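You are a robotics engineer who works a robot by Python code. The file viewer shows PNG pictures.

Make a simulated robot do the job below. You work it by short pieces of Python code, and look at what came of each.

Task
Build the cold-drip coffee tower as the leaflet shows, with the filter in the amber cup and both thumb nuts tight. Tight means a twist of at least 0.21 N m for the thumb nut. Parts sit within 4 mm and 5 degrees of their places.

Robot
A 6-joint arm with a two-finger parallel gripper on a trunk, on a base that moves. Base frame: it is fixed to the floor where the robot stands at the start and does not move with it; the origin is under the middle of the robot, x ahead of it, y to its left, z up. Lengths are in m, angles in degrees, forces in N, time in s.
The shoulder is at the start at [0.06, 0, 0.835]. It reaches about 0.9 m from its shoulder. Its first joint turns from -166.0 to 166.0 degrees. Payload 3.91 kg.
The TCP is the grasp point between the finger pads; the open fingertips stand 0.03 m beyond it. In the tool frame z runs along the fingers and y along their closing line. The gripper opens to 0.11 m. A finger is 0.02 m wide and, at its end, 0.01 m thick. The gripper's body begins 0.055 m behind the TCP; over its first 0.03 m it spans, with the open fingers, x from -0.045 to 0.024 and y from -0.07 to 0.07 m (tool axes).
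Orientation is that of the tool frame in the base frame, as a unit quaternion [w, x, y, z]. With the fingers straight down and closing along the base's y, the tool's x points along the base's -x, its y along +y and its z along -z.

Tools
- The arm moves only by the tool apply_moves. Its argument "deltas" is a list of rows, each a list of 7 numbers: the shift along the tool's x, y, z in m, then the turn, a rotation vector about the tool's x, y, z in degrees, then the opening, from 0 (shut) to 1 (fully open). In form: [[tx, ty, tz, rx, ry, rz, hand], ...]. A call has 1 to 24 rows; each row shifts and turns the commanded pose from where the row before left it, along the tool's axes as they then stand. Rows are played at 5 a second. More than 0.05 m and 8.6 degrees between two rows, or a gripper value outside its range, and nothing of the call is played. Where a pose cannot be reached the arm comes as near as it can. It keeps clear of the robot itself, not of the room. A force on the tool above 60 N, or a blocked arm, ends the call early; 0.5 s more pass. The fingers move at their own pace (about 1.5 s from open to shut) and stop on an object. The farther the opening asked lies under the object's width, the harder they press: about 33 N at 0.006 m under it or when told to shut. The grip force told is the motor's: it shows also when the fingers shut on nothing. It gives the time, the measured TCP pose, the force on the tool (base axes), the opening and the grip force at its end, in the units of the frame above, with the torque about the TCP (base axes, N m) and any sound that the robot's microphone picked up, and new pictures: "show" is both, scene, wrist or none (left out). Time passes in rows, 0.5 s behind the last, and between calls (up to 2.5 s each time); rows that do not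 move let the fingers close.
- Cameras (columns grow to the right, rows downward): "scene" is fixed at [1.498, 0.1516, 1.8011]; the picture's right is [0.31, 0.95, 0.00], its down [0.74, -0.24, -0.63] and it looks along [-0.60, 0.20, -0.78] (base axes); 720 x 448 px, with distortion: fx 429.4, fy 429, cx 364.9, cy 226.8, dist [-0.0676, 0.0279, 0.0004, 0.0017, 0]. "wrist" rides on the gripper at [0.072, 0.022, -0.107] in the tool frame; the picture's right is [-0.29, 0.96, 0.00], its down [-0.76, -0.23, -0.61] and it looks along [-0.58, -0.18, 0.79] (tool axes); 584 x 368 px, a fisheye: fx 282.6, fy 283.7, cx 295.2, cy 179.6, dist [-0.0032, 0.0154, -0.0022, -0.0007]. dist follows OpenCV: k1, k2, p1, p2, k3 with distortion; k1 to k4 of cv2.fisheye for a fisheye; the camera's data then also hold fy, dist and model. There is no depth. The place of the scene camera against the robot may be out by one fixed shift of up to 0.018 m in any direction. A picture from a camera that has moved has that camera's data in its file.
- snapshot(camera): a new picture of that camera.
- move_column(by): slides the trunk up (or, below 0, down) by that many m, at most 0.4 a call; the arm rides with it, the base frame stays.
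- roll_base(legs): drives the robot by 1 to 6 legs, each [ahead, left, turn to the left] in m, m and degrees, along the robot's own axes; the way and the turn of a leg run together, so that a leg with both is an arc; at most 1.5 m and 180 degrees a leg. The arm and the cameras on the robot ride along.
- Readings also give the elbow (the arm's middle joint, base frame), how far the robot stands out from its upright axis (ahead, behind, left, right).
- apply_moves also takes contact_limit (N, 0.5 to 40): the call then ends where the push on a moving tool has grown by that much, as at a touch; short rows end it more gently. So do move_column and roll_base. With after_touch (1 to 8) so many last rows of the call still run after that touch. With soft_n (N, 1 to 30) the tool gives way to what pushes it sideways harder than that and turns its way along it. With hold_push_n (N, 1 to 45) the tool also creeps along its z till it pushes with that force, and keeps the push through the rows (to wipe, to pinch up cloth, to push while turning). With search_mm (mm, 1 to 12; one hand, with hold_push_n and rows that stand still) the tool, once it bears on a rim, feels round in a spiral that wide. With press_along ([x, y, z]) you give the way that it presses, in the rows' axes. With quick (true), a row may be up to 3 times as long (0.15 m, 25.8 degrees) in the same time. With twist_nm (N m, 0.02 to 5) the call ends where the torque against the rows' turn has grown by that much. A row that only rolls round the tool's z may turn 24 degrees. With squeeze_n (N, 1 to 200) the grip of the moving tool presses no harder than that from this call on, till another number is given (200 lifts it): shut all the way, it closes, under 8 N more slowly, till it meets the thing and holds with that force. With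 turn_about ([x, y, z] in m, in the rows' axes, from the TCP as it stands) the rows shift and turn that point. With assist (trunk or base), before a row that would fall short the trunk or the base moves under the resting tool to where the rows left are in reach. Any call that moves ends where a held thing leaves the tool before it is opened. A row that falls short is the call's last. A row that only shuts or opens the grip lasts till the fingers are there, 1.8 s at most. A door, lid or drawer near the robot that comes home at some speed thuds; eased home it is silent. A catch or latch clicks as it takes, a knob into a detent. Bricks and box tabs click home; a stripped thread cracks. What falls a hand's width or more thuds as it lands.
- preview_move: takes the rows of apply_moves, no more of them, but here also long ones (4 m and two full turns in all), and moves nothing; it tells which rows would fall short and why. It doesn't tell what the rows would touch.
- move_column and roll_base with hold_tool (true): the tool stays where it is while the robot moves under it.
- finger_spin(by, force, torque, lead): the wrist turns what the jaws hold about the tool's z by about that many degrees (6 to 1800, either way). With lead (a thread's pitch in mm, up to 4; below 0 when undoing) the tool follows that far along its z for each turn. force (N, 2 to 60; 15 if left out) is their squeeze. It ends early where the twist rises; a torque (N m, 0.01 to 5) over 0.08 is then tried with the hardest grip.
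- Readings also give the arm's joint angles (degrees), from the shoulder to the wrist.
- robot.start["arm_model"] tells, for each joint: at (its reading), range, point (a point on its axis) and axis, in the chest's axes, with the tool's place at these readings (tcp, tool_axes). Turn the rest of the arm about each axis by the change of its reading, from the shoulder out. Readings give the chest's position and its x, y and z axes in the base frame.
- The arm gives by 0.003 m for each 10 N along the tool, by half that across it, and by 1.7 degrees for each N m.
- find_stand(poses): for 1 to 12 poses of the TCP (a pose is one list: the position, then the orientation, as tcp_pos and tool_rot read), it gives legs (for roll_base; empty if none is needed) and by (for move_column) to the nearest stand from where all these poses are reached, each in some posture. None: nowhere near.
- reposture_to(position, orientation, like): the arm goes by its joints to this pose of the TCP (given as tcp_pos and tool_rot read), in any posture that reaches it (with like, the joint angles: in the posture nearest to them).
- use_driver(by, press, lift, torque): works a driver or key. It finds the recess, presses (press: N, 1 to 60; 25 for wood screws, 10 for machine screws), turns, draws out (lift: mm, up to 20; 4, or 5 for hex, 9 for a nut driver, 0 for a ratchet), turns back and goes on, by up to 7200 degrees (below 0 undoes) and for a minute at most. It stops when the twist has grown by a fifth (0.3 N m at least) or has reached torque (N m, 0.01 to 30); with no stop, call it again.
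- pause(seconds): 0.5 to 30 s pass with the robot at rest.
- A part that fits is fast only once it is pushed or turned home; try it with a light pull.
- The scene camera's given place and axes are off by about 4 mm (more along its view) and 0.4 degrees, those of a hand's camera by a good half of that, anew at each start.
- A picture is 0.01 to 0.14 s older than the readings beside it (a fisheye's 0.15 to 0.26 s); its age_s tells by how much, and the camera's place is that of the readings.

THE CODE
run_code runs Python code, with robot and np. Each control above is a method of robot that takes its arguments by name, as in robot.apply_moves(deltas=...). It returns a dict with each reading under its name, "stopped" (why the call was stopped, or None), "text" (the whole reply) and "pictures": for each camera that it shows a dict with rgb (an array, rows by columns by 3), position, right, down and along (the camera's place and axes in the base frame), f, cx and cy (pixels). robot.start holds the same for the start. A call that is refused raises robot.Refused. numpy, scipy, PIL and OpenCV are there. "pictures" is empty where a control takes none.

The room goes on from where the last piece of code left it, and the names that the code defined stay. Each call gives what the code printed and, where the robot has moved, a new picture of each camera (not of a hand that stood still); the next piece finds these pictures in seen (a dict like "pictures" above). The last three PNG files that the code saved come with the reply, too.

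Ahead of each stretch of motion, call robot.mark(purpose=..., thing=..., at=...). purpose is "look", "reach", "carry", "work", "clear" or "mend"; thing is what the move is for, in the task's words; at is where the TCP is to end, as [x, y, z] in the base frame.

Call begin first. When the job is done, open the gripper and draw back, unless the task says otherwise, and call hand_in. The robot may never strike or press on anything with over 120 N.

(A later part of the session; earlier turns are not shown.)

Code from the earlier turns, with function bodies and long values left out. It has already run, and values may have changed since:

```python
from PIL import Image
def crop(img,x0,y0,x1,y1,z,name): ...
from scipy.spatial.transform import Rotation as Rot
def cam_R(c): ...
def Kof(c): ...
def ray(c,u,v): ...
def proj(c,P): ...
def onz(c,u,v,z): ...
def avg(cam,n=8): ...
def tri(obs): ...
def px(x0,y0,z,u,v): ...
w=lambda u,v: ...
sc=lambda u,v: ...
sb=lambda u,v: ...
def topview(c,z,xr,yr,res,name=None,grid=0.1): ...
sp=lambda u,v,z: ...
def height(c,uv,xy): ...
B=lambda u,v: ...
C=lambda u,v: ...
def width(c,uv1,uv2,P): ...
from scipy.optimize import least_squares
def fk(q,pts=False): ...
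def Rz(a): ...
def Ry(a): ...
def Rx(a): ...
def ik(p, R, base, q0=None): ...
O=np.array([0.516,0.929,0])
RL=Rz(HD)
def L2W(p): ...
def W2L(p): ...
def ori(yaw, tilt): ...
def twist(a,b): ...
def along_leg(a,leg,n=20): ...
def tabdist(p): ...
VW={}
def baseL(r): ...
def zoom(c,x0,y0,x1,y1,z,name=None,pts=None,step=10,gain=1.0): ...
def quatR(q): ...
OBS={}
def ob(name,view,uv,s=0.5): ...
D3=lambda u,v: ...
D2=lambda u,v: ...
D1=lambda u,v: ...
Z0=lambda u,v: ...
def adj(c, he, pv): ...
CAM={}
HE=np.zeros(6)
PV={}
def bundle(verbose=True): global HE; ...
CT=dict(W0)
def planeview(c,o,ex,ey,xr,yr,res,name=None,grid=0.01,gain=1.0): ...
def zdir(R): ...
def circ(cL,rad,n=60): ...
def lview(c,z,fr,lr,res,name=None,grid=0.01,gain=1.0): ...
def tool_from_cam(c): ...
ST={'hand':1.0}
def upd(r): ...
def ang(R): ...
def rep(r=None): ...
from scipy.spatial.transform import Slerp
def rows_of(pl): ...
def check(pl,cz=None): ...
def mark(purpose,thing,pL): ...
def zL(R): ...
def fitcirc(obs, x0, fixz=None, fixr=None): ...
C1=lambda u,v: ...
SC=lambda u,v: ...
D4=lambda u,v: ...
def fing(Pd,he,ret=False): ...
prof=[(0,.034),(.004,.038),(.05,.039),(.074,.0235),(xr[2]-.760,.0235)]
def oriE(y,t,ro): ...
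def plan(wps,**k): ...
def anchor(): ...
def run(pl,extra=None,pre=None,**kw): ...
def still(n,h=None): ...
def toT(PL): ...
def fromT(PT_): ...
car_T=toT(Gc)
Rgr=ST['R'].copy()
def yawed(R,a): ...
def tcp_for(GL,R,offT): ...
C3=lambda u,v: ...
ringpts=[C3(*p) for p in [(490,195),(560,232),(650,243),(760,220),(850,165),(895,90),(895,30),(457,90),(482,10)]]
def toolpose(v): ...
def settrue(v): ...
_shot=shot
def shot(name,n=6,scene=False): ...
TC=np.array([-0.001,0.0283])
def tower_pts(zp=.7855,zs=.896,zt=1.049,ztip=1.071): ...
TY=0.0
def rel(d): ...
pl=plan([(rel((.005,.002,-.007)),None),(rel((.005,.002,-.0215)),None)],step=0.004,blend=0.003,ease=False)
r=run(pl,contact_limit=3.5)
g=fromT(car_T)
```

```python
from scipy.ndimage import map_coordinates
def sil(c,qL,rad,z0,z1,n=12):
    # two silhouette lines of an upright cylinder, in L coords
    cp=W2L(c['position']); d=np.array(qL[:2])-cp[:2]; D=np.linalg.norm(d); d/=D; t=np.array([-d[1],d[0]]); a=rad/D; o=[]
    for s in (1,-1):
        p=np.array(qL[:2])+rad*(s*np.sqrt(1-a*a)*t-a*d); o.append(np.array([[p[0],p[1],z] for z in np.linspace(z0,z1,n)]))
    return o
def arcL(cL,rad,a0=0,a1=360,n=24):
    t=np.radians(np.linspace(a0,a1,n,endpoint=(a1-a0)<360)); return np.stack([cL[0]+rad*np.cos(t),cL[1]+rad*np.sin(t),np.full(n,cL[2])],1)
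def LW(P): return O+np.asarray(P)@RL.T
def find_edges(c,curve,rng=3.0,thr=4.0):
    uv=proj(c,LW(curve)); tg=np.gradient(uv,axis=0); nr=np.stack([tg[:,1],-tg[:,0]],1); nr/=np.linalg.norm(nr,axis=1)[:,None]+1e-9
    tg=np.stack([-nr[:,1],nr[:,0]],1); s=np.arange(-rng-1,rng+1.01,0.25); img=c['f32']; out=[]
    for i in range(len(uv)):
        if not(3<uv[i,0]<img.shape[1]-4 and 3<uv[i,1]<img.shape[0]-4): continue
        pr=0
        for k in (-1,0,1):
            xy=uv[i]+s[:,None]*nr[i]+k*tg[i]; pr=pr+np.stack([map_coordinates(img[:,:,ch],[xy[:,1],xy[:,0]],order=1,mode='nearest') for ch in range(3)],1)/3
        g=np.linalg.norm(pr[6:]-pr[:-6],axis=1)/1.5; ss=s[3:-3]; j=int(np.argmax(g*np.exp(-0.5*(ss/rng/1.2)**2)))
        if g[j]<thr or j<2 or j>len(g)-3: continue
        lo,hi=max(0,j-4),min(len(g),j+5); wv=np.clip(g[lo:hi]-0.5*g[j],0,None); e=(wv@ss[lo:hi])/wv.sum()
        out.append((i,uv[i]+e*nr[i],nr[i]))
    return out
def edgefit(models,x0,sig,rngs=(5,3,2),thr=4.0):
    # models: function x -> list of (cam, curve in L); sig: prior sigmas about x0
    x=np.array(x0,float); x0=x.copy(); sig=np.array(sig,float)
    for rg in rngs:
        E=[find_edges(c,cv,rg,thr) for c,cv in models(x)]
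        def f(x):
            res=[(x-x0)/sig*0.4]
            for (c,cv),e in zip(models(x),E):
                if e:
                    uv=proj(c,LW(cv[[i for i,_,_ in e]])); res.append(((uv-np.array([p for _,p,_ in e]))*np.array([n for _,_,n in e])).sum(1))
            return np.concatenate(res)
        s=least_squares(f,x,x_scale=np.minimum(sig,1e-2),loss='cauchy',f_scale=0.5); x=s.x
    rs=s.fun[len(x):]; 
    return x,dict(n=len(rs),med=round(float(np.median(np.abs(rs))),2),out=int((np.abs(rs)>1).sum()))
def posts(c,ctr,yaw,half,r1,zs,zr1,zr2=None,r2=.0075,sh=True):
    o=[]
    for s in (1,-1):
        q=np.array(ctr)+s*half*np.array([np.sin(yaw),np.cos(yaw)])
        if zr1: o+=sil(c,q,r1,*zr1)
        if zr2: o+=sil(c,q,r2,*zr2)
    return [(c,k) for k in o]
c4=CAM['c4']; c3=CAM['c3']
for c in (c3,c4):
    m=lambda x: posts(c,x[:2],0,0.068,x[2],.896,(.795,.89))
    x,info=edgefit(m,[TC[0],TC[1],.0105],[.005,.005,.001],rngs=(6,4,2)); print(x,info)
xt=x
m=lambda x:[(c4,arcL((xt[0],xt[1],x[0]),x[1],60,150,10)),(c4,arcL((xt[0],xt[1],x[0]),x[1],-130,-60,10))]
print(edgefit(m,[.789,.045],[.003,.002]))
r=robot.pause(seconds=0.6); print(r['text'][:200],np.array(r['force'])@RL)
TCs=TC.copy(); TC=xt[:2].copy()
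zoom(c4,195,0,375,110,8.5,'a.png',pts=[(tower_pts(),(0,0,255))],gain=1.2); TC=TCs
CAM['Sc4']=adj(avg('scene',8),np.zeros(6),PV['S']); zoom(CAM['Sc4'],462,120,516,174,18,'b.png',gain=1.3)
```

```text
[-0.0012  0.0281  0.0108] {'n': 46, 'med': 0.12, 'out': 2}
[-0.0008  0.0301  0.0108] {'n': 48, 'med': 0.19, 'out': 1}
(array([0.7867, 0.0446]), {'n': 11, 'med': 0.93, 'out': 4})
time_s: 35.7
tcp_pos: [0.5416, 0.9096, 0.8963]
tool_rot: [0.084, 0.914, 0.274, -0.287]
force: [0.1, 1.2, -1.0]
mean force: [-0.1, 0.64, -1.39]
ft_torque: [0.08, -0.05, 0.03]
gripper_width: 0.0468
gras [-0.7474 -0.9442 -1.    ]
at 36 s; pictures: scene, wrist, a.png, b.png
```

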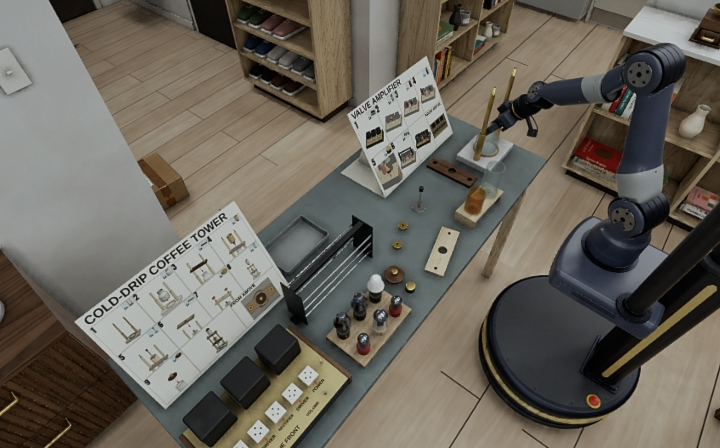

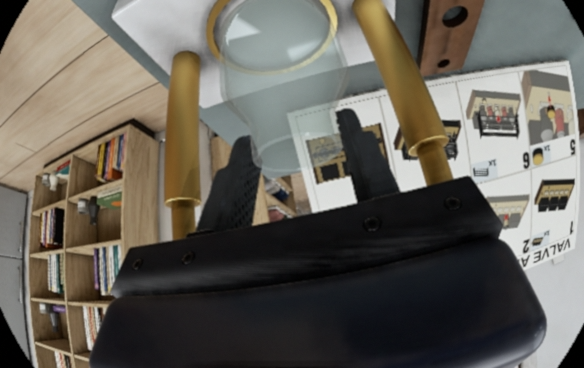

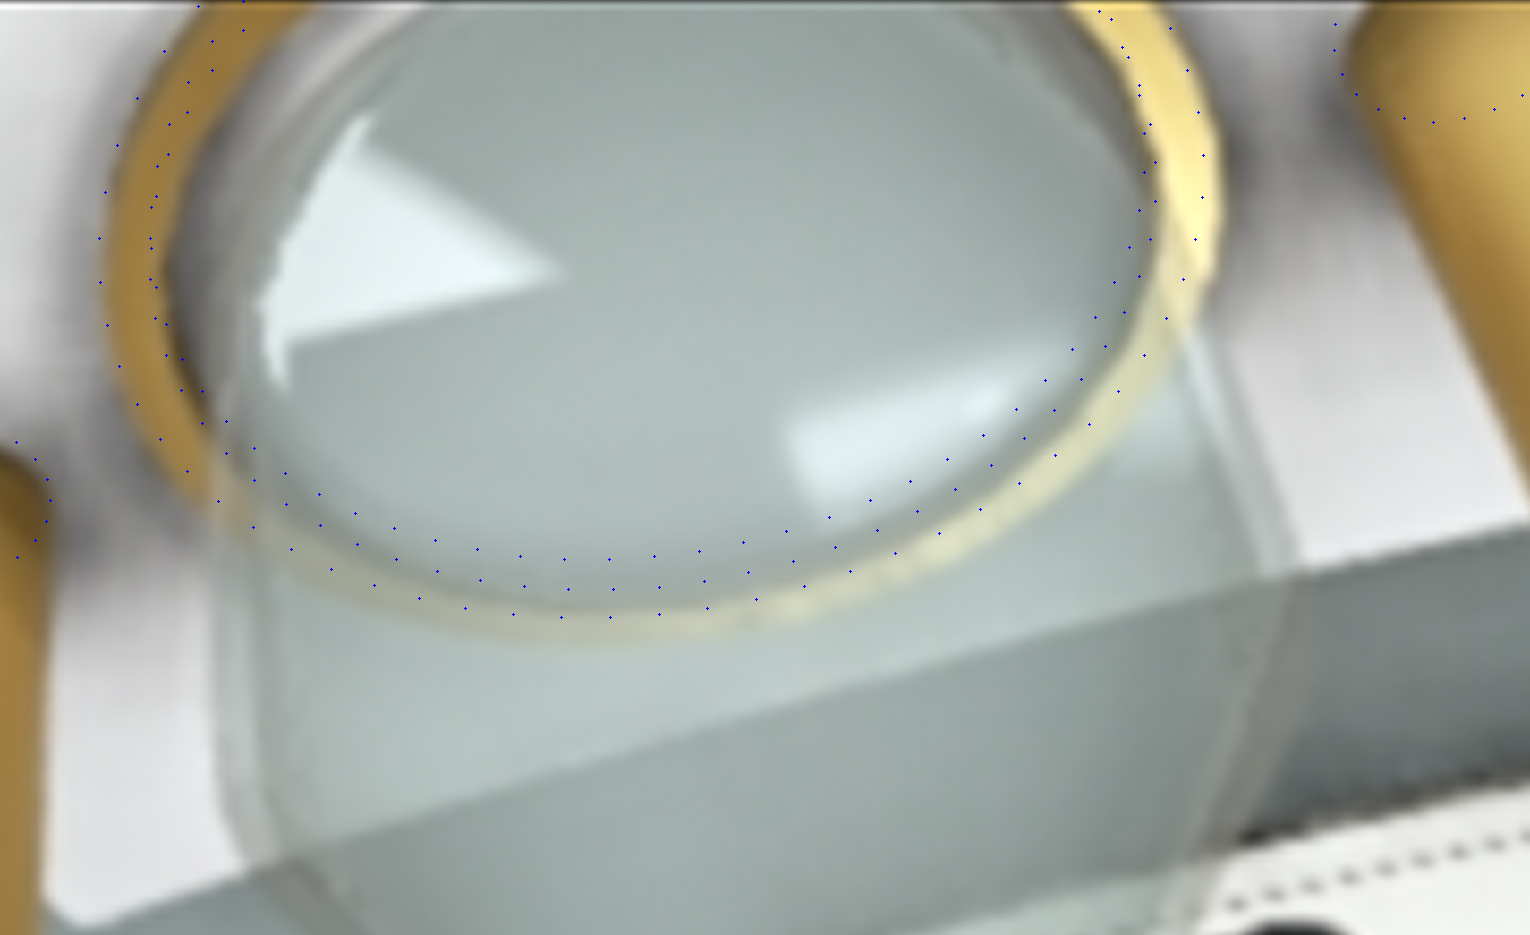

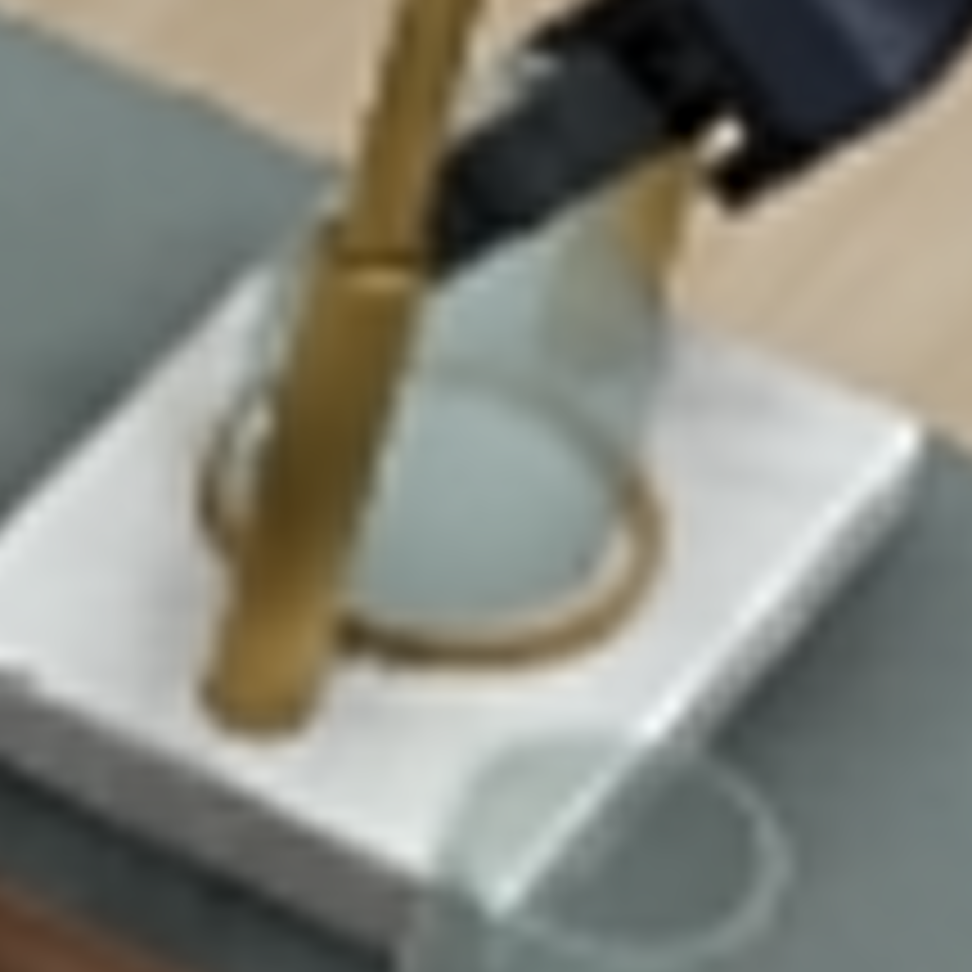

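```python
upd(r); anchor()
mark('carry','carafe',rel((-.0008,-.0018,-.005)))
pl=plan([(rel((-.0008,-.0018,-.0005)),None),(rel((-.0008,-.0018,-.009)),None)],step=0.002,blend=0.0,ease=False)
r=run(pl,extra=still(2),contact_limit=4.0)
shot('c5'); print(fromT(car_T))
c=CAM['c5']; x,info=edgefit(lambda x: posts(c,x[:2],0,0.068,x[2],.896,(.795,.885)),[TC[0],TC[1],.0108],[.005,.005,.001],rngs=(6,4,2)); print(x,info)
zoom(c,195,0,375,110,8.5,'a.png',gain=1.2)
CAM['Sc5']=adj(avg('scene',8),np.zeros(6),PV['S']); zoom(CAM['Sc5'],462,120,516,174,18,'b.png',gain=1.3)
```

```text
t 37.2 stop stopped in row 5: the force on the tool changed by as much as was asked; the commanded pose now lies on the row's line, as far along as the tool got | L [-0.0108  0.0294  0.8934] read [-0.0114  0.0299  0.8928] yaw/tilt/roll [-0.07 34.81 -0.48] | F(L) [-1.3 -0.8 -0.7] T(L) [-0.06  0.06 -0.01] w 0.0468 g 19.3 q [21.6, 29.6, 0.0, 97.1, 32.2, 23.8, -48.9] cz 0.9567
    {"joints allow a turn about the tool's z of": [220.0, -120.0], 'stopped in row 5': "the force on the tool changed by as much as was asked; the commanded pose now lies on the row's line, as far along as the tool got"}
   meas-cmd mm [0. 0. 0.] deg(L) [0. 0. 0.]
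[-0.0001  0.0284  0.8755]
[-0.0005  0.028   0.0108] {'n': 45, 'med': 0.14, 'out': 0}
at 37 s; pictures: scene, wrist, a.png, b.png
```

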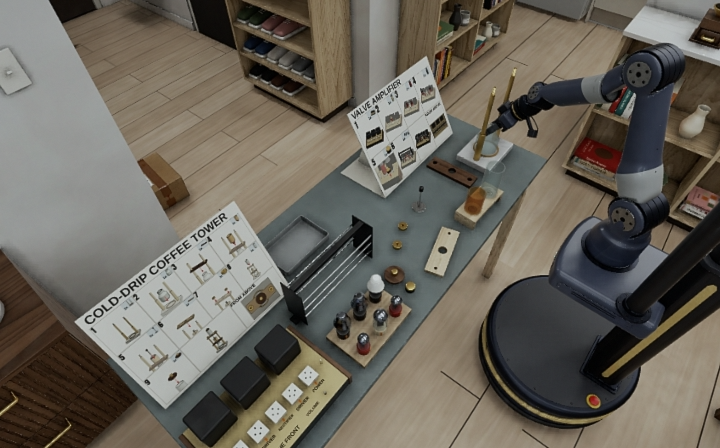

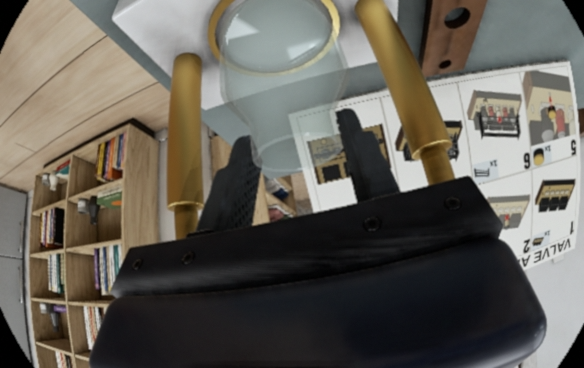

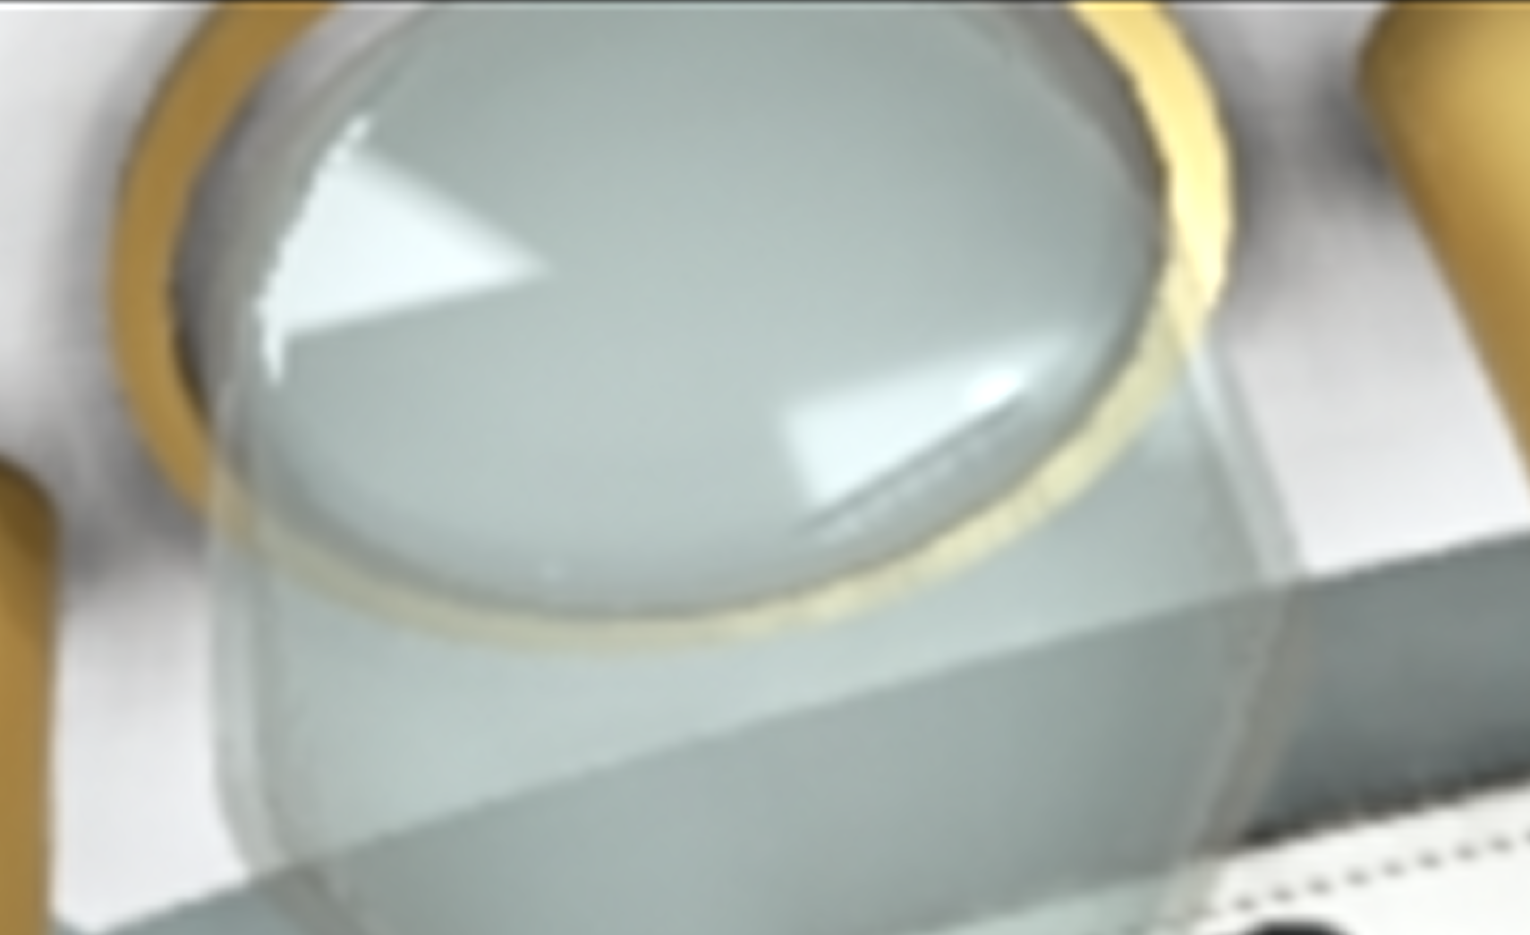

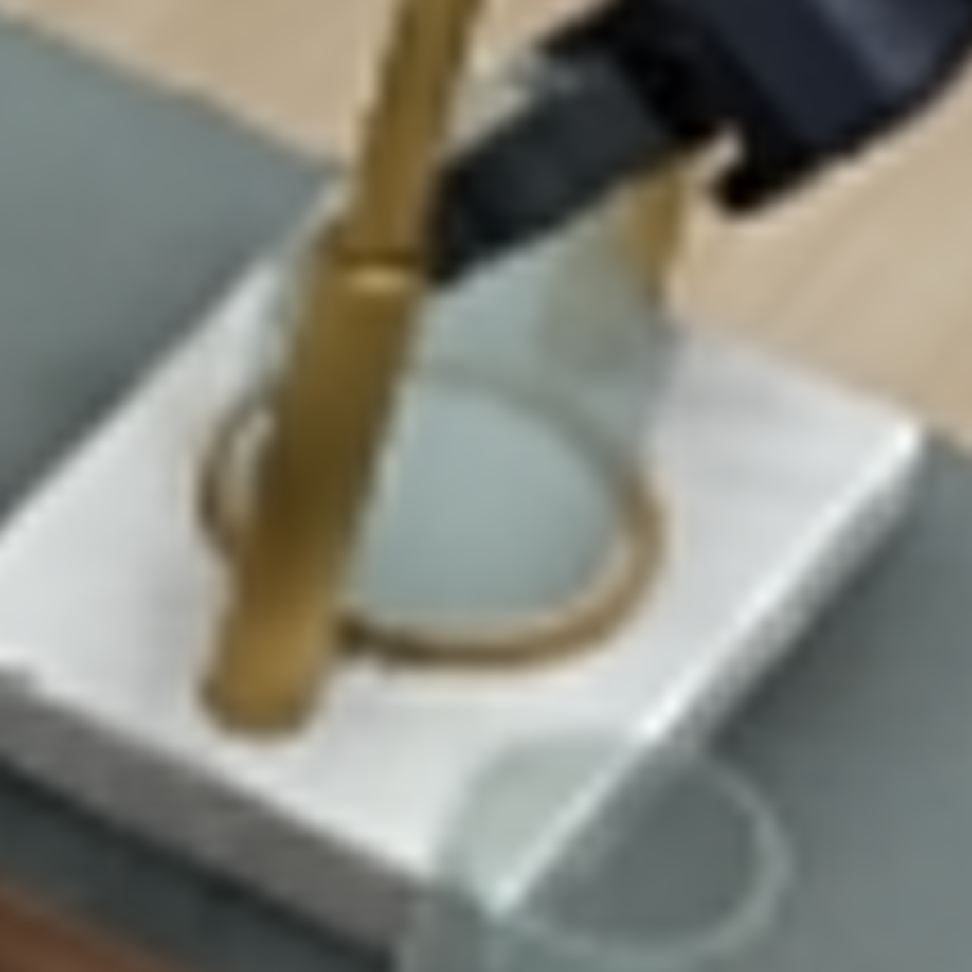

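```python
def lineL(a,b,n=10): return np.linspace(np.array(a,float),np.array(b,float),n)
Image.fromarray(np.hstack([lview(CAM[v],0.7705,(-.06,.14),(.14,.225),0.00022,gain=1.5) for v in('c3','c5','d4','S')])).save('a.png')
for v in ('c3','c4','c5'):
    c=CAM[v]
    print(v,'mid',edgefit(lambda x:[(c,arcL((x[0],x[1],.7705),x[2],n=30))],[.041,.183,.0135],[.005,.005,.003],rngs=(4,3,2)),
      'far',edgefit(lambda x:[(c,arcL((x[0],x[1],.7705),x[2],n=24))],[.109,.184,.008],[.005,.005,.003],rngs=(4,3,2)))
    print('   upper post',edgefit(lambda x:[(c,k) for k in sil(c,x[:2],x[2],.90,.915,8)],[-.001,.097,.0075],[.0001,.005,.002],rngs=(4,3,2)))
```

```text
c3 mid (array([0.0413, 0.1831, 0.0132]), {'n': 24, 'med': 0.09, 'out': 0}) far (array([0.1098, 0.1846, 0.007 ]), {'n': 24, 'med': 0.03, 'out': 0})
   upper post (array([-0.001 ,  0.0975,  0.008 ]), {'n': 13, 'med': 0.2, 'out': 1})
c4 mid (array([0.0435, 0.1866, 0.0132]), {'n': 30, 'med': 0.06, 'out': 0}) far (array([0.1125, 0.188 , 0.0072]), {'n': 24, 'med': 0.05, 'out': 0})
   upper post (array([-0.001 ,  0.0981,  0.0068]), {'n': 16, 'med': 0.09, 'out': 0})
c5 mid (array([0.042 , 0.1831, 0.0131]), {'n': 30, 'med': 0.08, 'out': 0}) far (array([0.1101, 0.1844, 0.0071]), {'n': 24, 'med': 0.05, 'out': 0})
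   upper post (array([-0.001 ,  0.0959,  0.0068]), {'n': 15, 'med': 0.09, 'out': 0})
at 37 s; pictures: a.png
```

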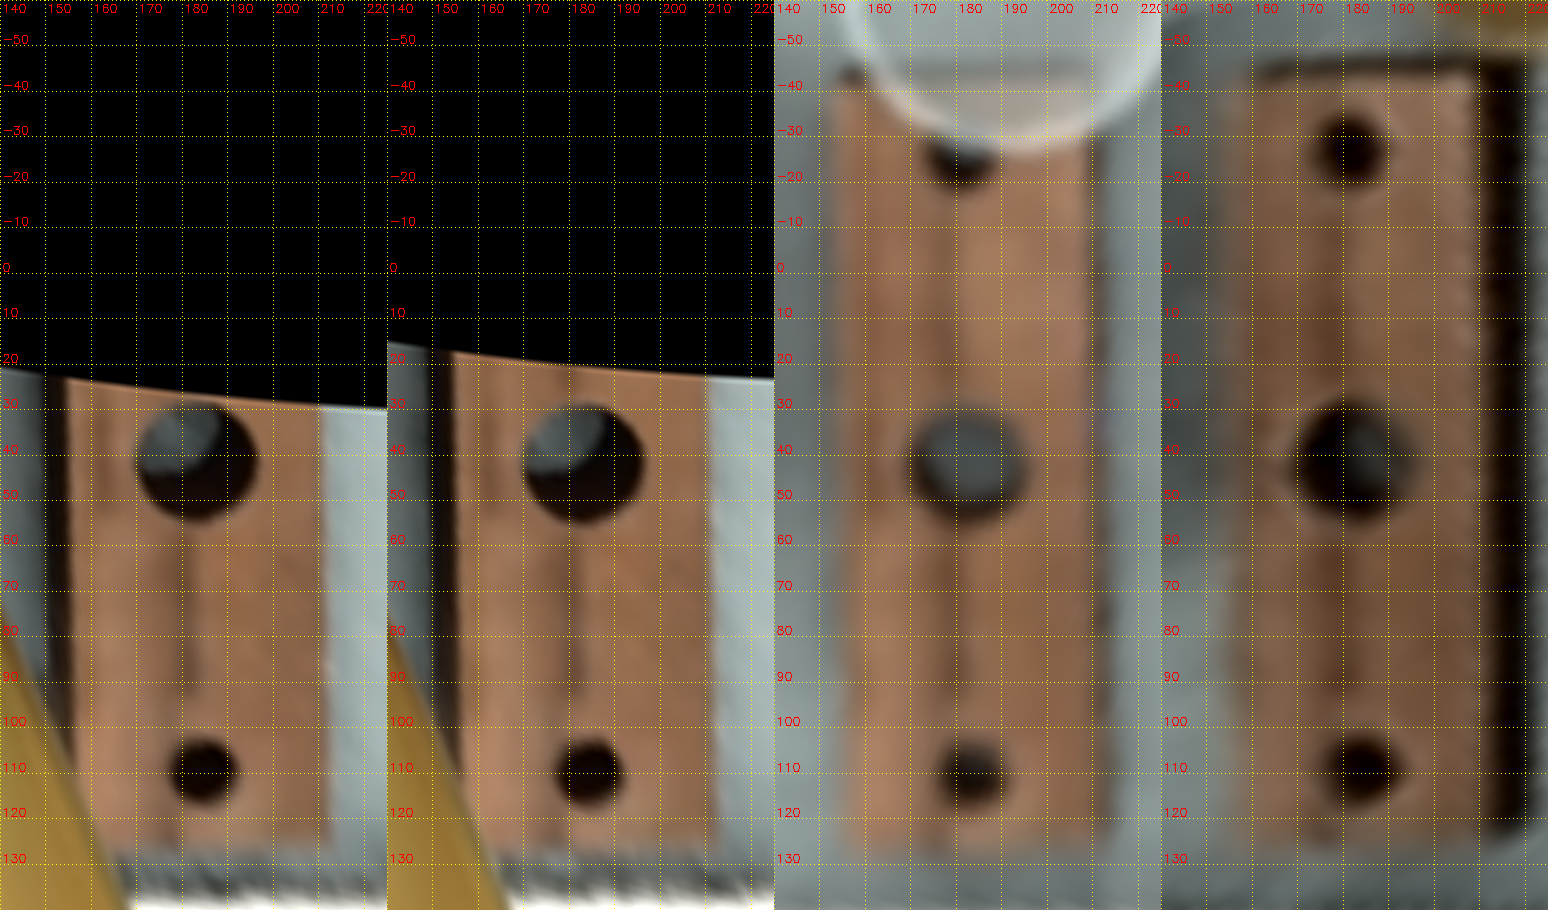

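```python
ZT=0.7585
def cyl(f,l,rad,z0,z1): 
    return np.vstack([arcL((f,l,z),rad,n=max(8,int(rad*1200))) for z in np.linspace(z0,z1,max(2,int((z1-z0)/0.005)+1))])
def slab(c,ax,ay,nx=25,ny=12):
    a,b=np.meshgrid(np.linspace(-1,1,nx),np.linspace(-1,1,ny)); return np.array(c)+a.reshape(-1,1)*np.array(ax)+b.reshape(-1,1)*np.array(ay)
TC=np.array([-0.001,0.0283])
OB={'postA':np.vstack([cyl(TC[0],TC[1]+.068,.0108,.787,.896),cyl(TC[0],TC[1]+.068,.007,.896,1.049),cyl(TC[0],TC[1]+.068,.004,1.049,1.072)]),
    'postB':np.vstack([cyl(TC[0],TC[1]-.068,.0108,.787,.896),cyl(TC[0],TC[1]-.068,.007,.896,1.049),cyl(TC[0],TC[1]-.068,.004,1.049,1.072)]),
    'glass':cyl(-.113,.227,.029,.80,.912),'cup':cyl(-.108,.3166,.027,.80,.869),'filter':cyl(.0415,.3837,.007,.76,.853),
    'carafe':np.vstack([cyl(*TC,.039,.787,.84),cyl(*TC,.0235,.84,.881)]),
    'leaflet':slab((.2215,.211,.893),(.002,.21,0),(.0745,0,.13),60,40),'cage':np.vstack([slab((.072,.631,.83),(.037,0,0),(0,0,.071)),slab((.072,.78,.90),(0,.15,0),(.037,0,0))]),
    'rack':slab((-.111,.272,.797),(0,.085,0),(.032,0,0)),'valve':cyl(-.045,.715,.026,.78,.885)}
def hand_boxes(g):
    return {'f+':((-.01,g/2,-.055),(.01,g/2+.0135,.0)),'f-':((-.01,-g/2-.0135,-.055),(.01,-g/2,.0)),'t+':((-.01,g/2,0),(.01,g/2+.01,.03)),'t-':((-.01,-g/2-.01,0),(.01,-g/2,.03)),
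      'rail':((-.026,-.07,-.105),(.026,.07,-.052)),'bcam':((-.05,-.022,-.125),(-.02,.022,-.055)),'wrist':((-.04,-.042,-.25),(.04,.042,-.1)),'cam':((.058,.005,-.14),(.10,.045,-.09)),'stalk':((.03,0,-.155),(.08,.03,-.11))}
def clear(pl,skip=(),held=None,lim=0.03,g=None):
    (p,R),seq=pl; best={}; prev=(p,R,seq[0][2])
    for cur in seq:
        for t in (0.33,0.67,1.0):
            pp=prev[0]*(1-t)+cur[0]*t; RR=RL.T@Slerp([0,1],Rot.from_matrix([prev[1],cur[1]]))(t).as_matrix(); bx=hand_boxes(g if g is not None else cur[2]*0.11)
            if held: bx.update(held)
            for on,P in OB.items():
                if on in skip: continue
                Q=(P-pp)@RR
                for bn,(lo,hi) in bx.items():
                    d=np.linalg.norm(np.maximum(np.maximum(np.array(lo)-Q,Q-np.array(hi)),0),axis=1).min()
                    if d<best.get(on,(9,))[0]: best[on]=(round(float(d),4),bn,np.round(pp,3).tolist())
        prev=cur
    print({k:v for k,v in best.items() if v[0]<lim}); return min([v[0] for v in best.values()]+[1])
DS=np.array([0.0415,0.183]); dsy=1.25
Rd=ori(dsy,0); gd=DS+0.0184*np.array([-np.sin(np.radians(dsy)),np.cos(np.radians(dsy))]); hd=0.0274/0.11
c0=ST['cp'].copy(); zz=zL(ST['cR'])
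wp=[(c0-0.05*zz,None,0.56),((-.095,.035,1.0),ori(0,28),0.5),((-.095,.205,1.0),ori(dsy,10),0.35),((gd[0],gd[1]+.002,.93),Rd,hd),((gd[0],gd[1],.825),Rd,hd)]
pl=plan(wp,h0=0.56,step=0.042); check(pl); clear(pl)
```

```text
rows 14 max step [ 7.  8.  9.  7.  9. 11.  0.] min [ -3.  10.  63.  -0.  26. -48.   0.] max [24. 51. 99. 30. 74.  0.  0.]
{'postA': (0.0144, 'rail', [-0.014, 0.029, 0.898]), 'postB': (0.0151, 'rail', [-0.014, 0.029, 0.898]), 'glass': (0.0247, 'cam', [0.041, 0.201, 0.825]), 'carafe': (0.0063, 't-', [-0.014, 0.029, 0.898])}
at 37 s; pictures: none, as the robot has not moved
```

```python
mark('clear','carafe',wp[0][0])
run(None,extra=still(1,0.56))
shot('c6'); zoom(CAM['c6'],170,0,450,200,5,'a.png')
mark('reach','dark shelf',wp[-1][0])
pl=plan(wp,h0=0.56,step=0.042); run(pl,extra=still(1,hd))
shot('s1',scene=True); zoom(CAM['s1'],130,0,450,230,4.6,'b.png',gain=1.3); zoom(CAM['Ss1'],410,70,560,230,7,'c.png',gain=1.4)
```

```text
t 37.8 stop None | L [-0.0097  0.03    0.893 ] read [-0.0114  0.0317  0.893 ] yaw/tilt/roll [-0.02 34.68 -0.56] | F(L) [0.3 0.9 0.3] T(L) [ 0.02 -0.01  0.  ] w 0.0621 g 0.0 q [21.5, 29.6, 0.0, 97.1, 32.0, 23.7, -48.8] cz 0.9567
    {'mean force': [-0.32, 0.41, -0.25], "joints allow a turn about the tool's z of": [220.0, -120.0]}
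   meas-cmd mm [ 1.1  0.6 -0.3] deg(L) [-0.07  0.13  0.  ]
t 41.0 stop None | L [0.0394 0.2032 0.8254] read [0.0385 0.2017 0.8256] yaw/tilt/roll [ 1.23 -0.19  0.24] | F(L) [ 0.   0.6 -0.3] T(L) [-0.02 -0.02 -0.01] w 0.0271 g 0.0 q [-2.5, 49.6, 0.0, 68.3, 0.4, 62.1, -0.1] cz 0.9567
    {"joints allow a turn about the tool's z of": [170.0, -170.0]}
   meas-cmd mm [-1.7  1.8  0.4] deg(L) [ 0.24  0.2  -0.02]
at 41 s; pictures: scene, wrist, a.png, b.png, c.png
```

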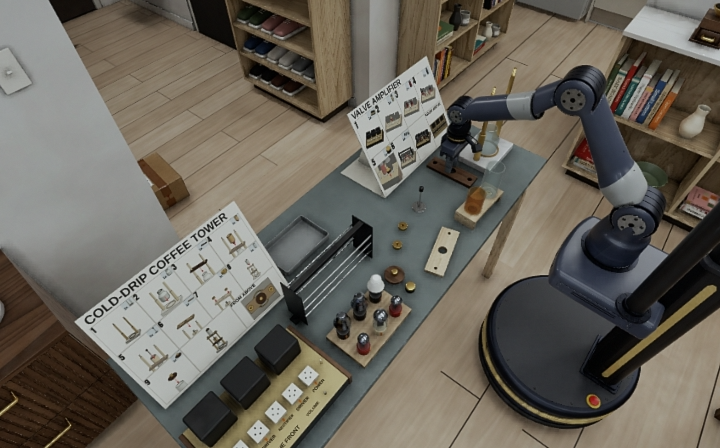

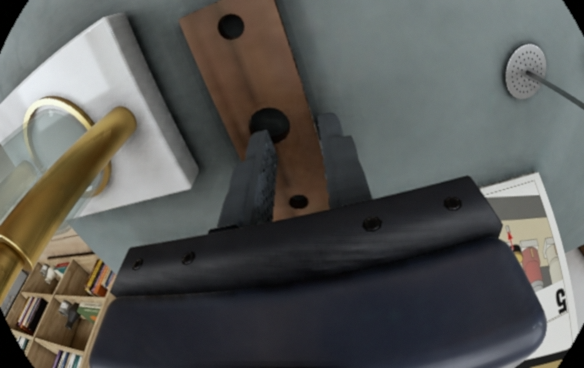

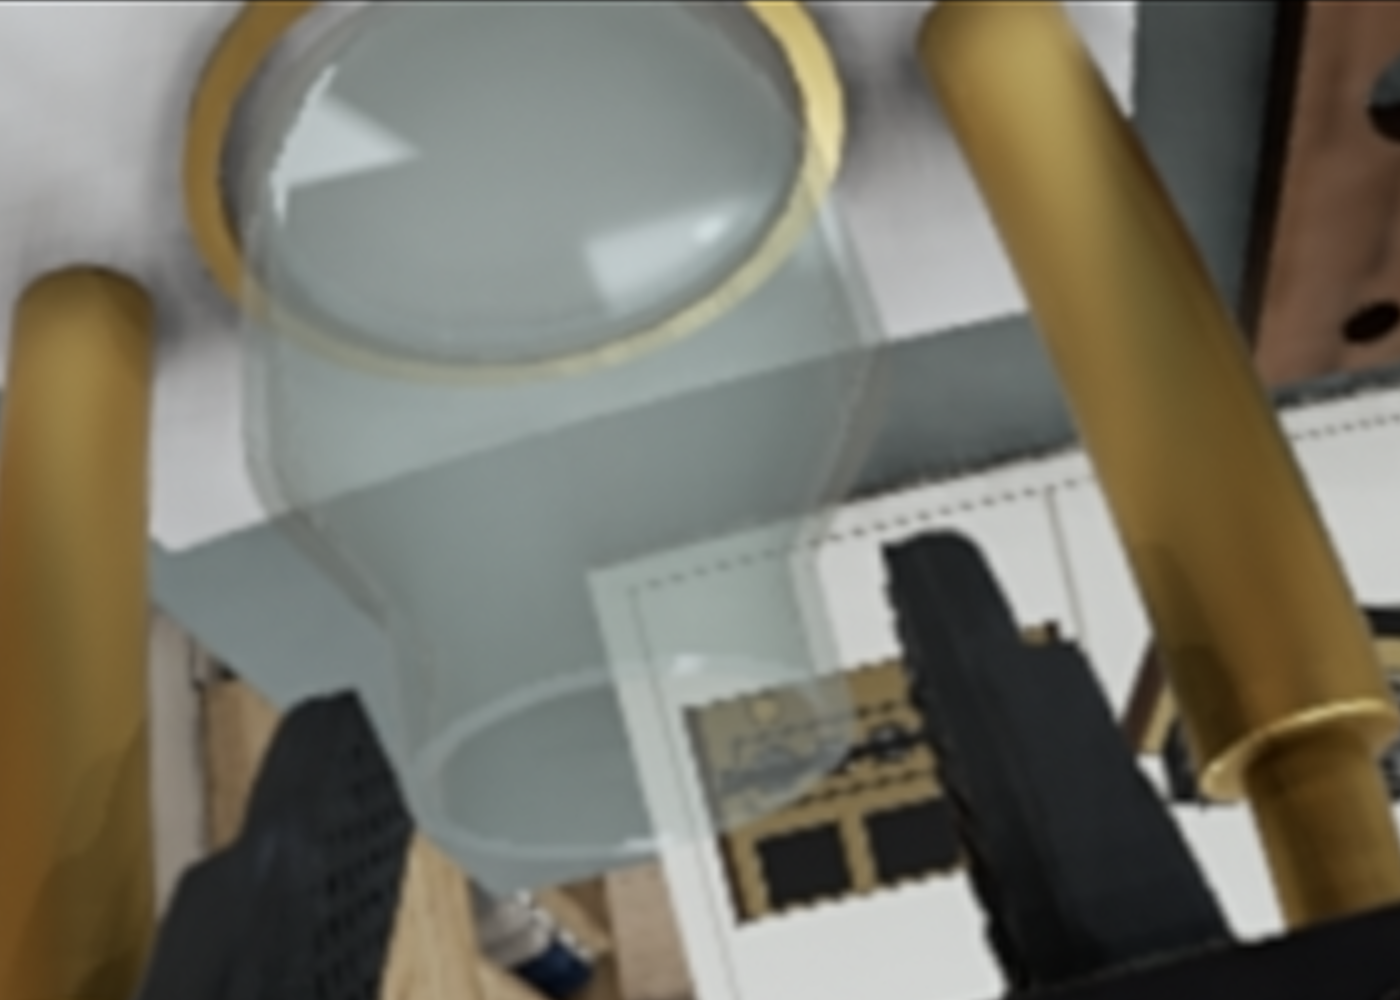

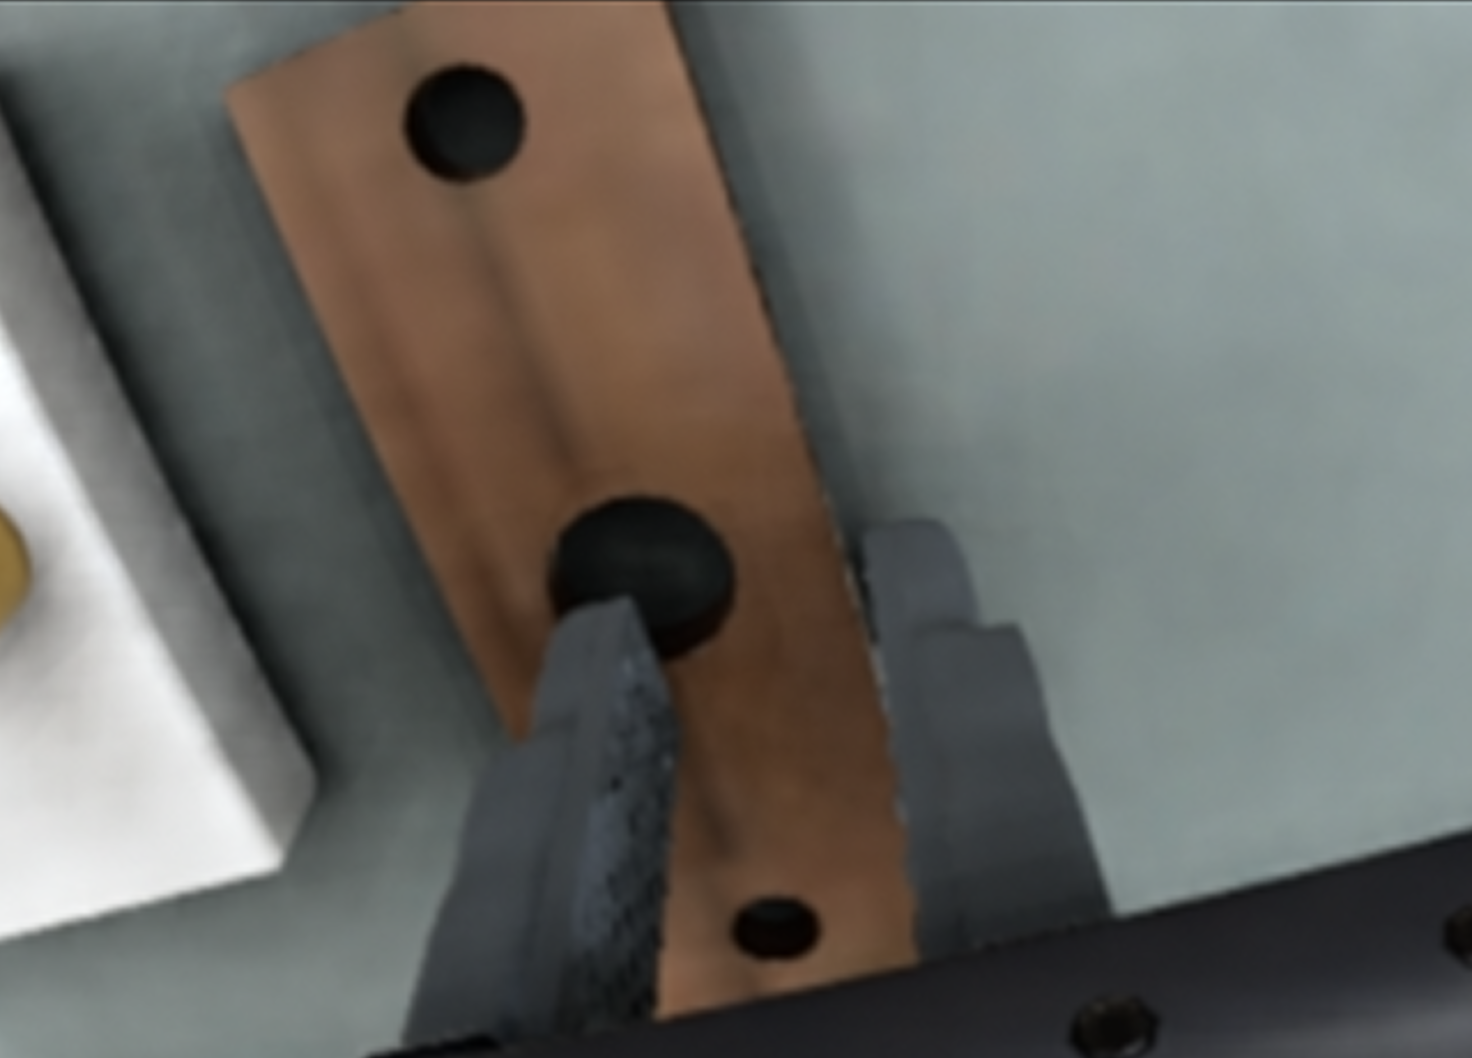

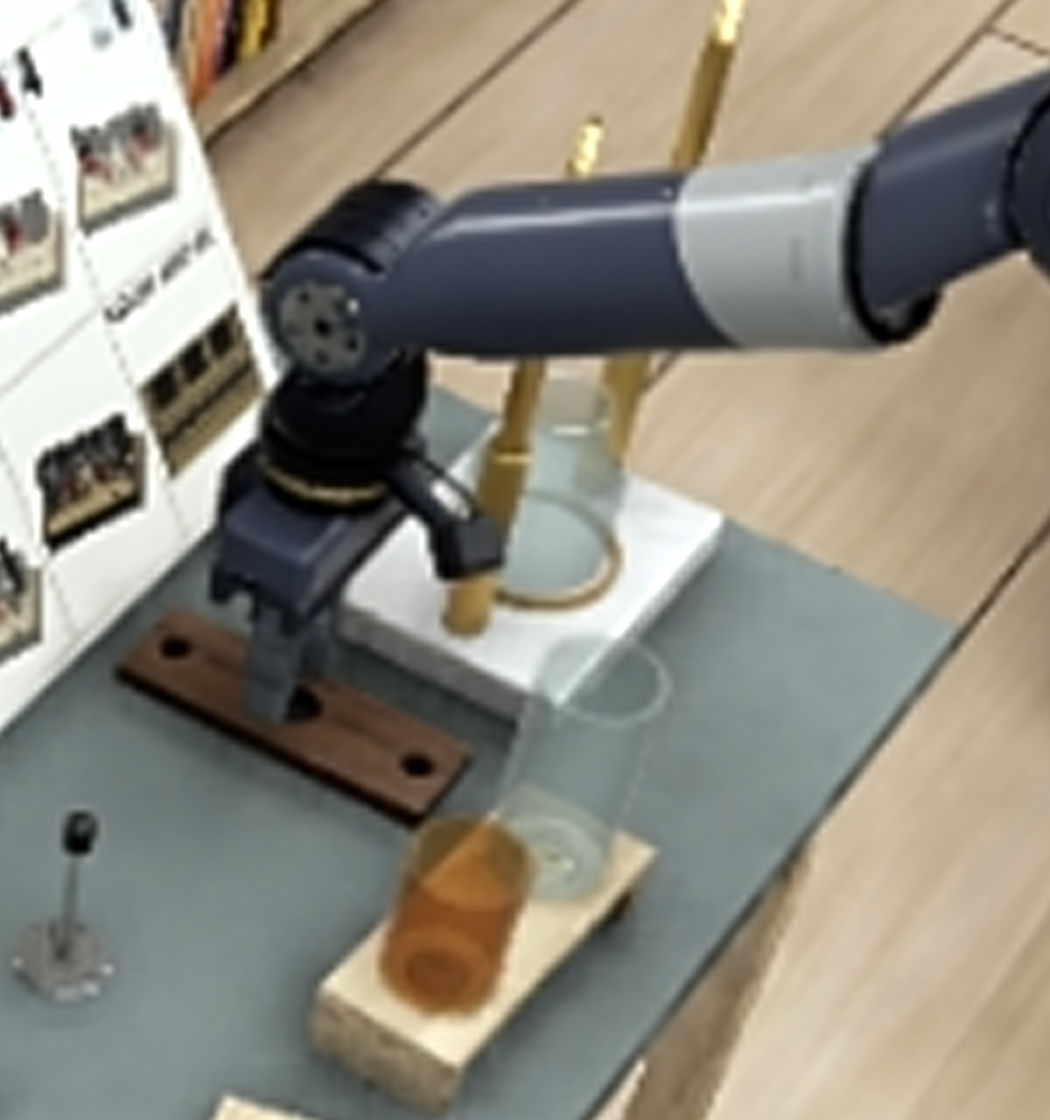

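```python
c=CAM['s1']
S1z=lambda u,v:px(130,0,4.6,u,v)
for n,x0,a in [('dN',[-.027,.181,.0075],(0,360)),('dM',[.041,.183,.0133],(-20,235)),('dF',[.109,.184,.0075],(0,360))]:
    x,info=edgefit(lambda x:[(c,arcL((x[0],x[1],.7705),x[2],*a,n=36))],x0,[.005,.005,.003],rngs=(6,4,2)); print(n,x,info)
    ob(n,'s1',proj(c,L2W((x[0],x[1],.7705)))[0],0.25)
for v in ('c3','c4','c5','c6'):
    cc=CAM[v]
    for n,x0 in [('dM',[.042,.184,.0133]),('dF',[.110,.185,.0072])]:
        x,info=edgefit(lambda x:[(cc,arcL((x[0],x[1],.7705),x[2],n=30))],x0,[.005,.005,.003],rngs=(5,3,2)); ob(n,v,proj(cc,L2W((x[0],x[1],.7705)))[0],0.25)
ob('pBL','s1',S1z(280,868),.6); ob('pFL','s1',(104.5,16),1.0); ob('leafL','s1',(539,172.5),1.0)
zoom(c,60,0,220,200,6,'a.png'); zoom(c,480,20,584,200,6,'b.png')
def fingpts(g):
    P=[]
    for s in (1,-1):
        for x_ in (.0091,-.0091):
            P+=list(lineL((x_,s*(g/2+.0005),.03),(x_,s*(g/2+.0005),-.02),16))
        P+=list(lineL((.0091,s*(g/2+.0095),.03),(.0091,s*(g/2+.0095),0),10))+list(lineL((.0091,s*(g/2),.03),(.0091,s*(g/2+.0095),.03),5))
    return np.array(P)
ct=adj(CT,HE,np.zeros(6)); ct['f32']=c['f32']; zoom(ct,230,100,370,220,10,'c.png',pts=[(fingpts(.0271),(255,0,0))],gain=1.6)
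```

```text
dN [-0.0269  0.1836  0.0076] {'n': 36, 'med': 0.06, 'out': 0}
dM [0.0403 0.1851 0.0131] {'n': 34, 'med': 0.09, 'out': 0}
dF [0.1076 0.1862 0.0074] {'n': 36, 'med': 0.05, 'out': 0}
at 41 s; pictures: a.png, b.png, c.png
```

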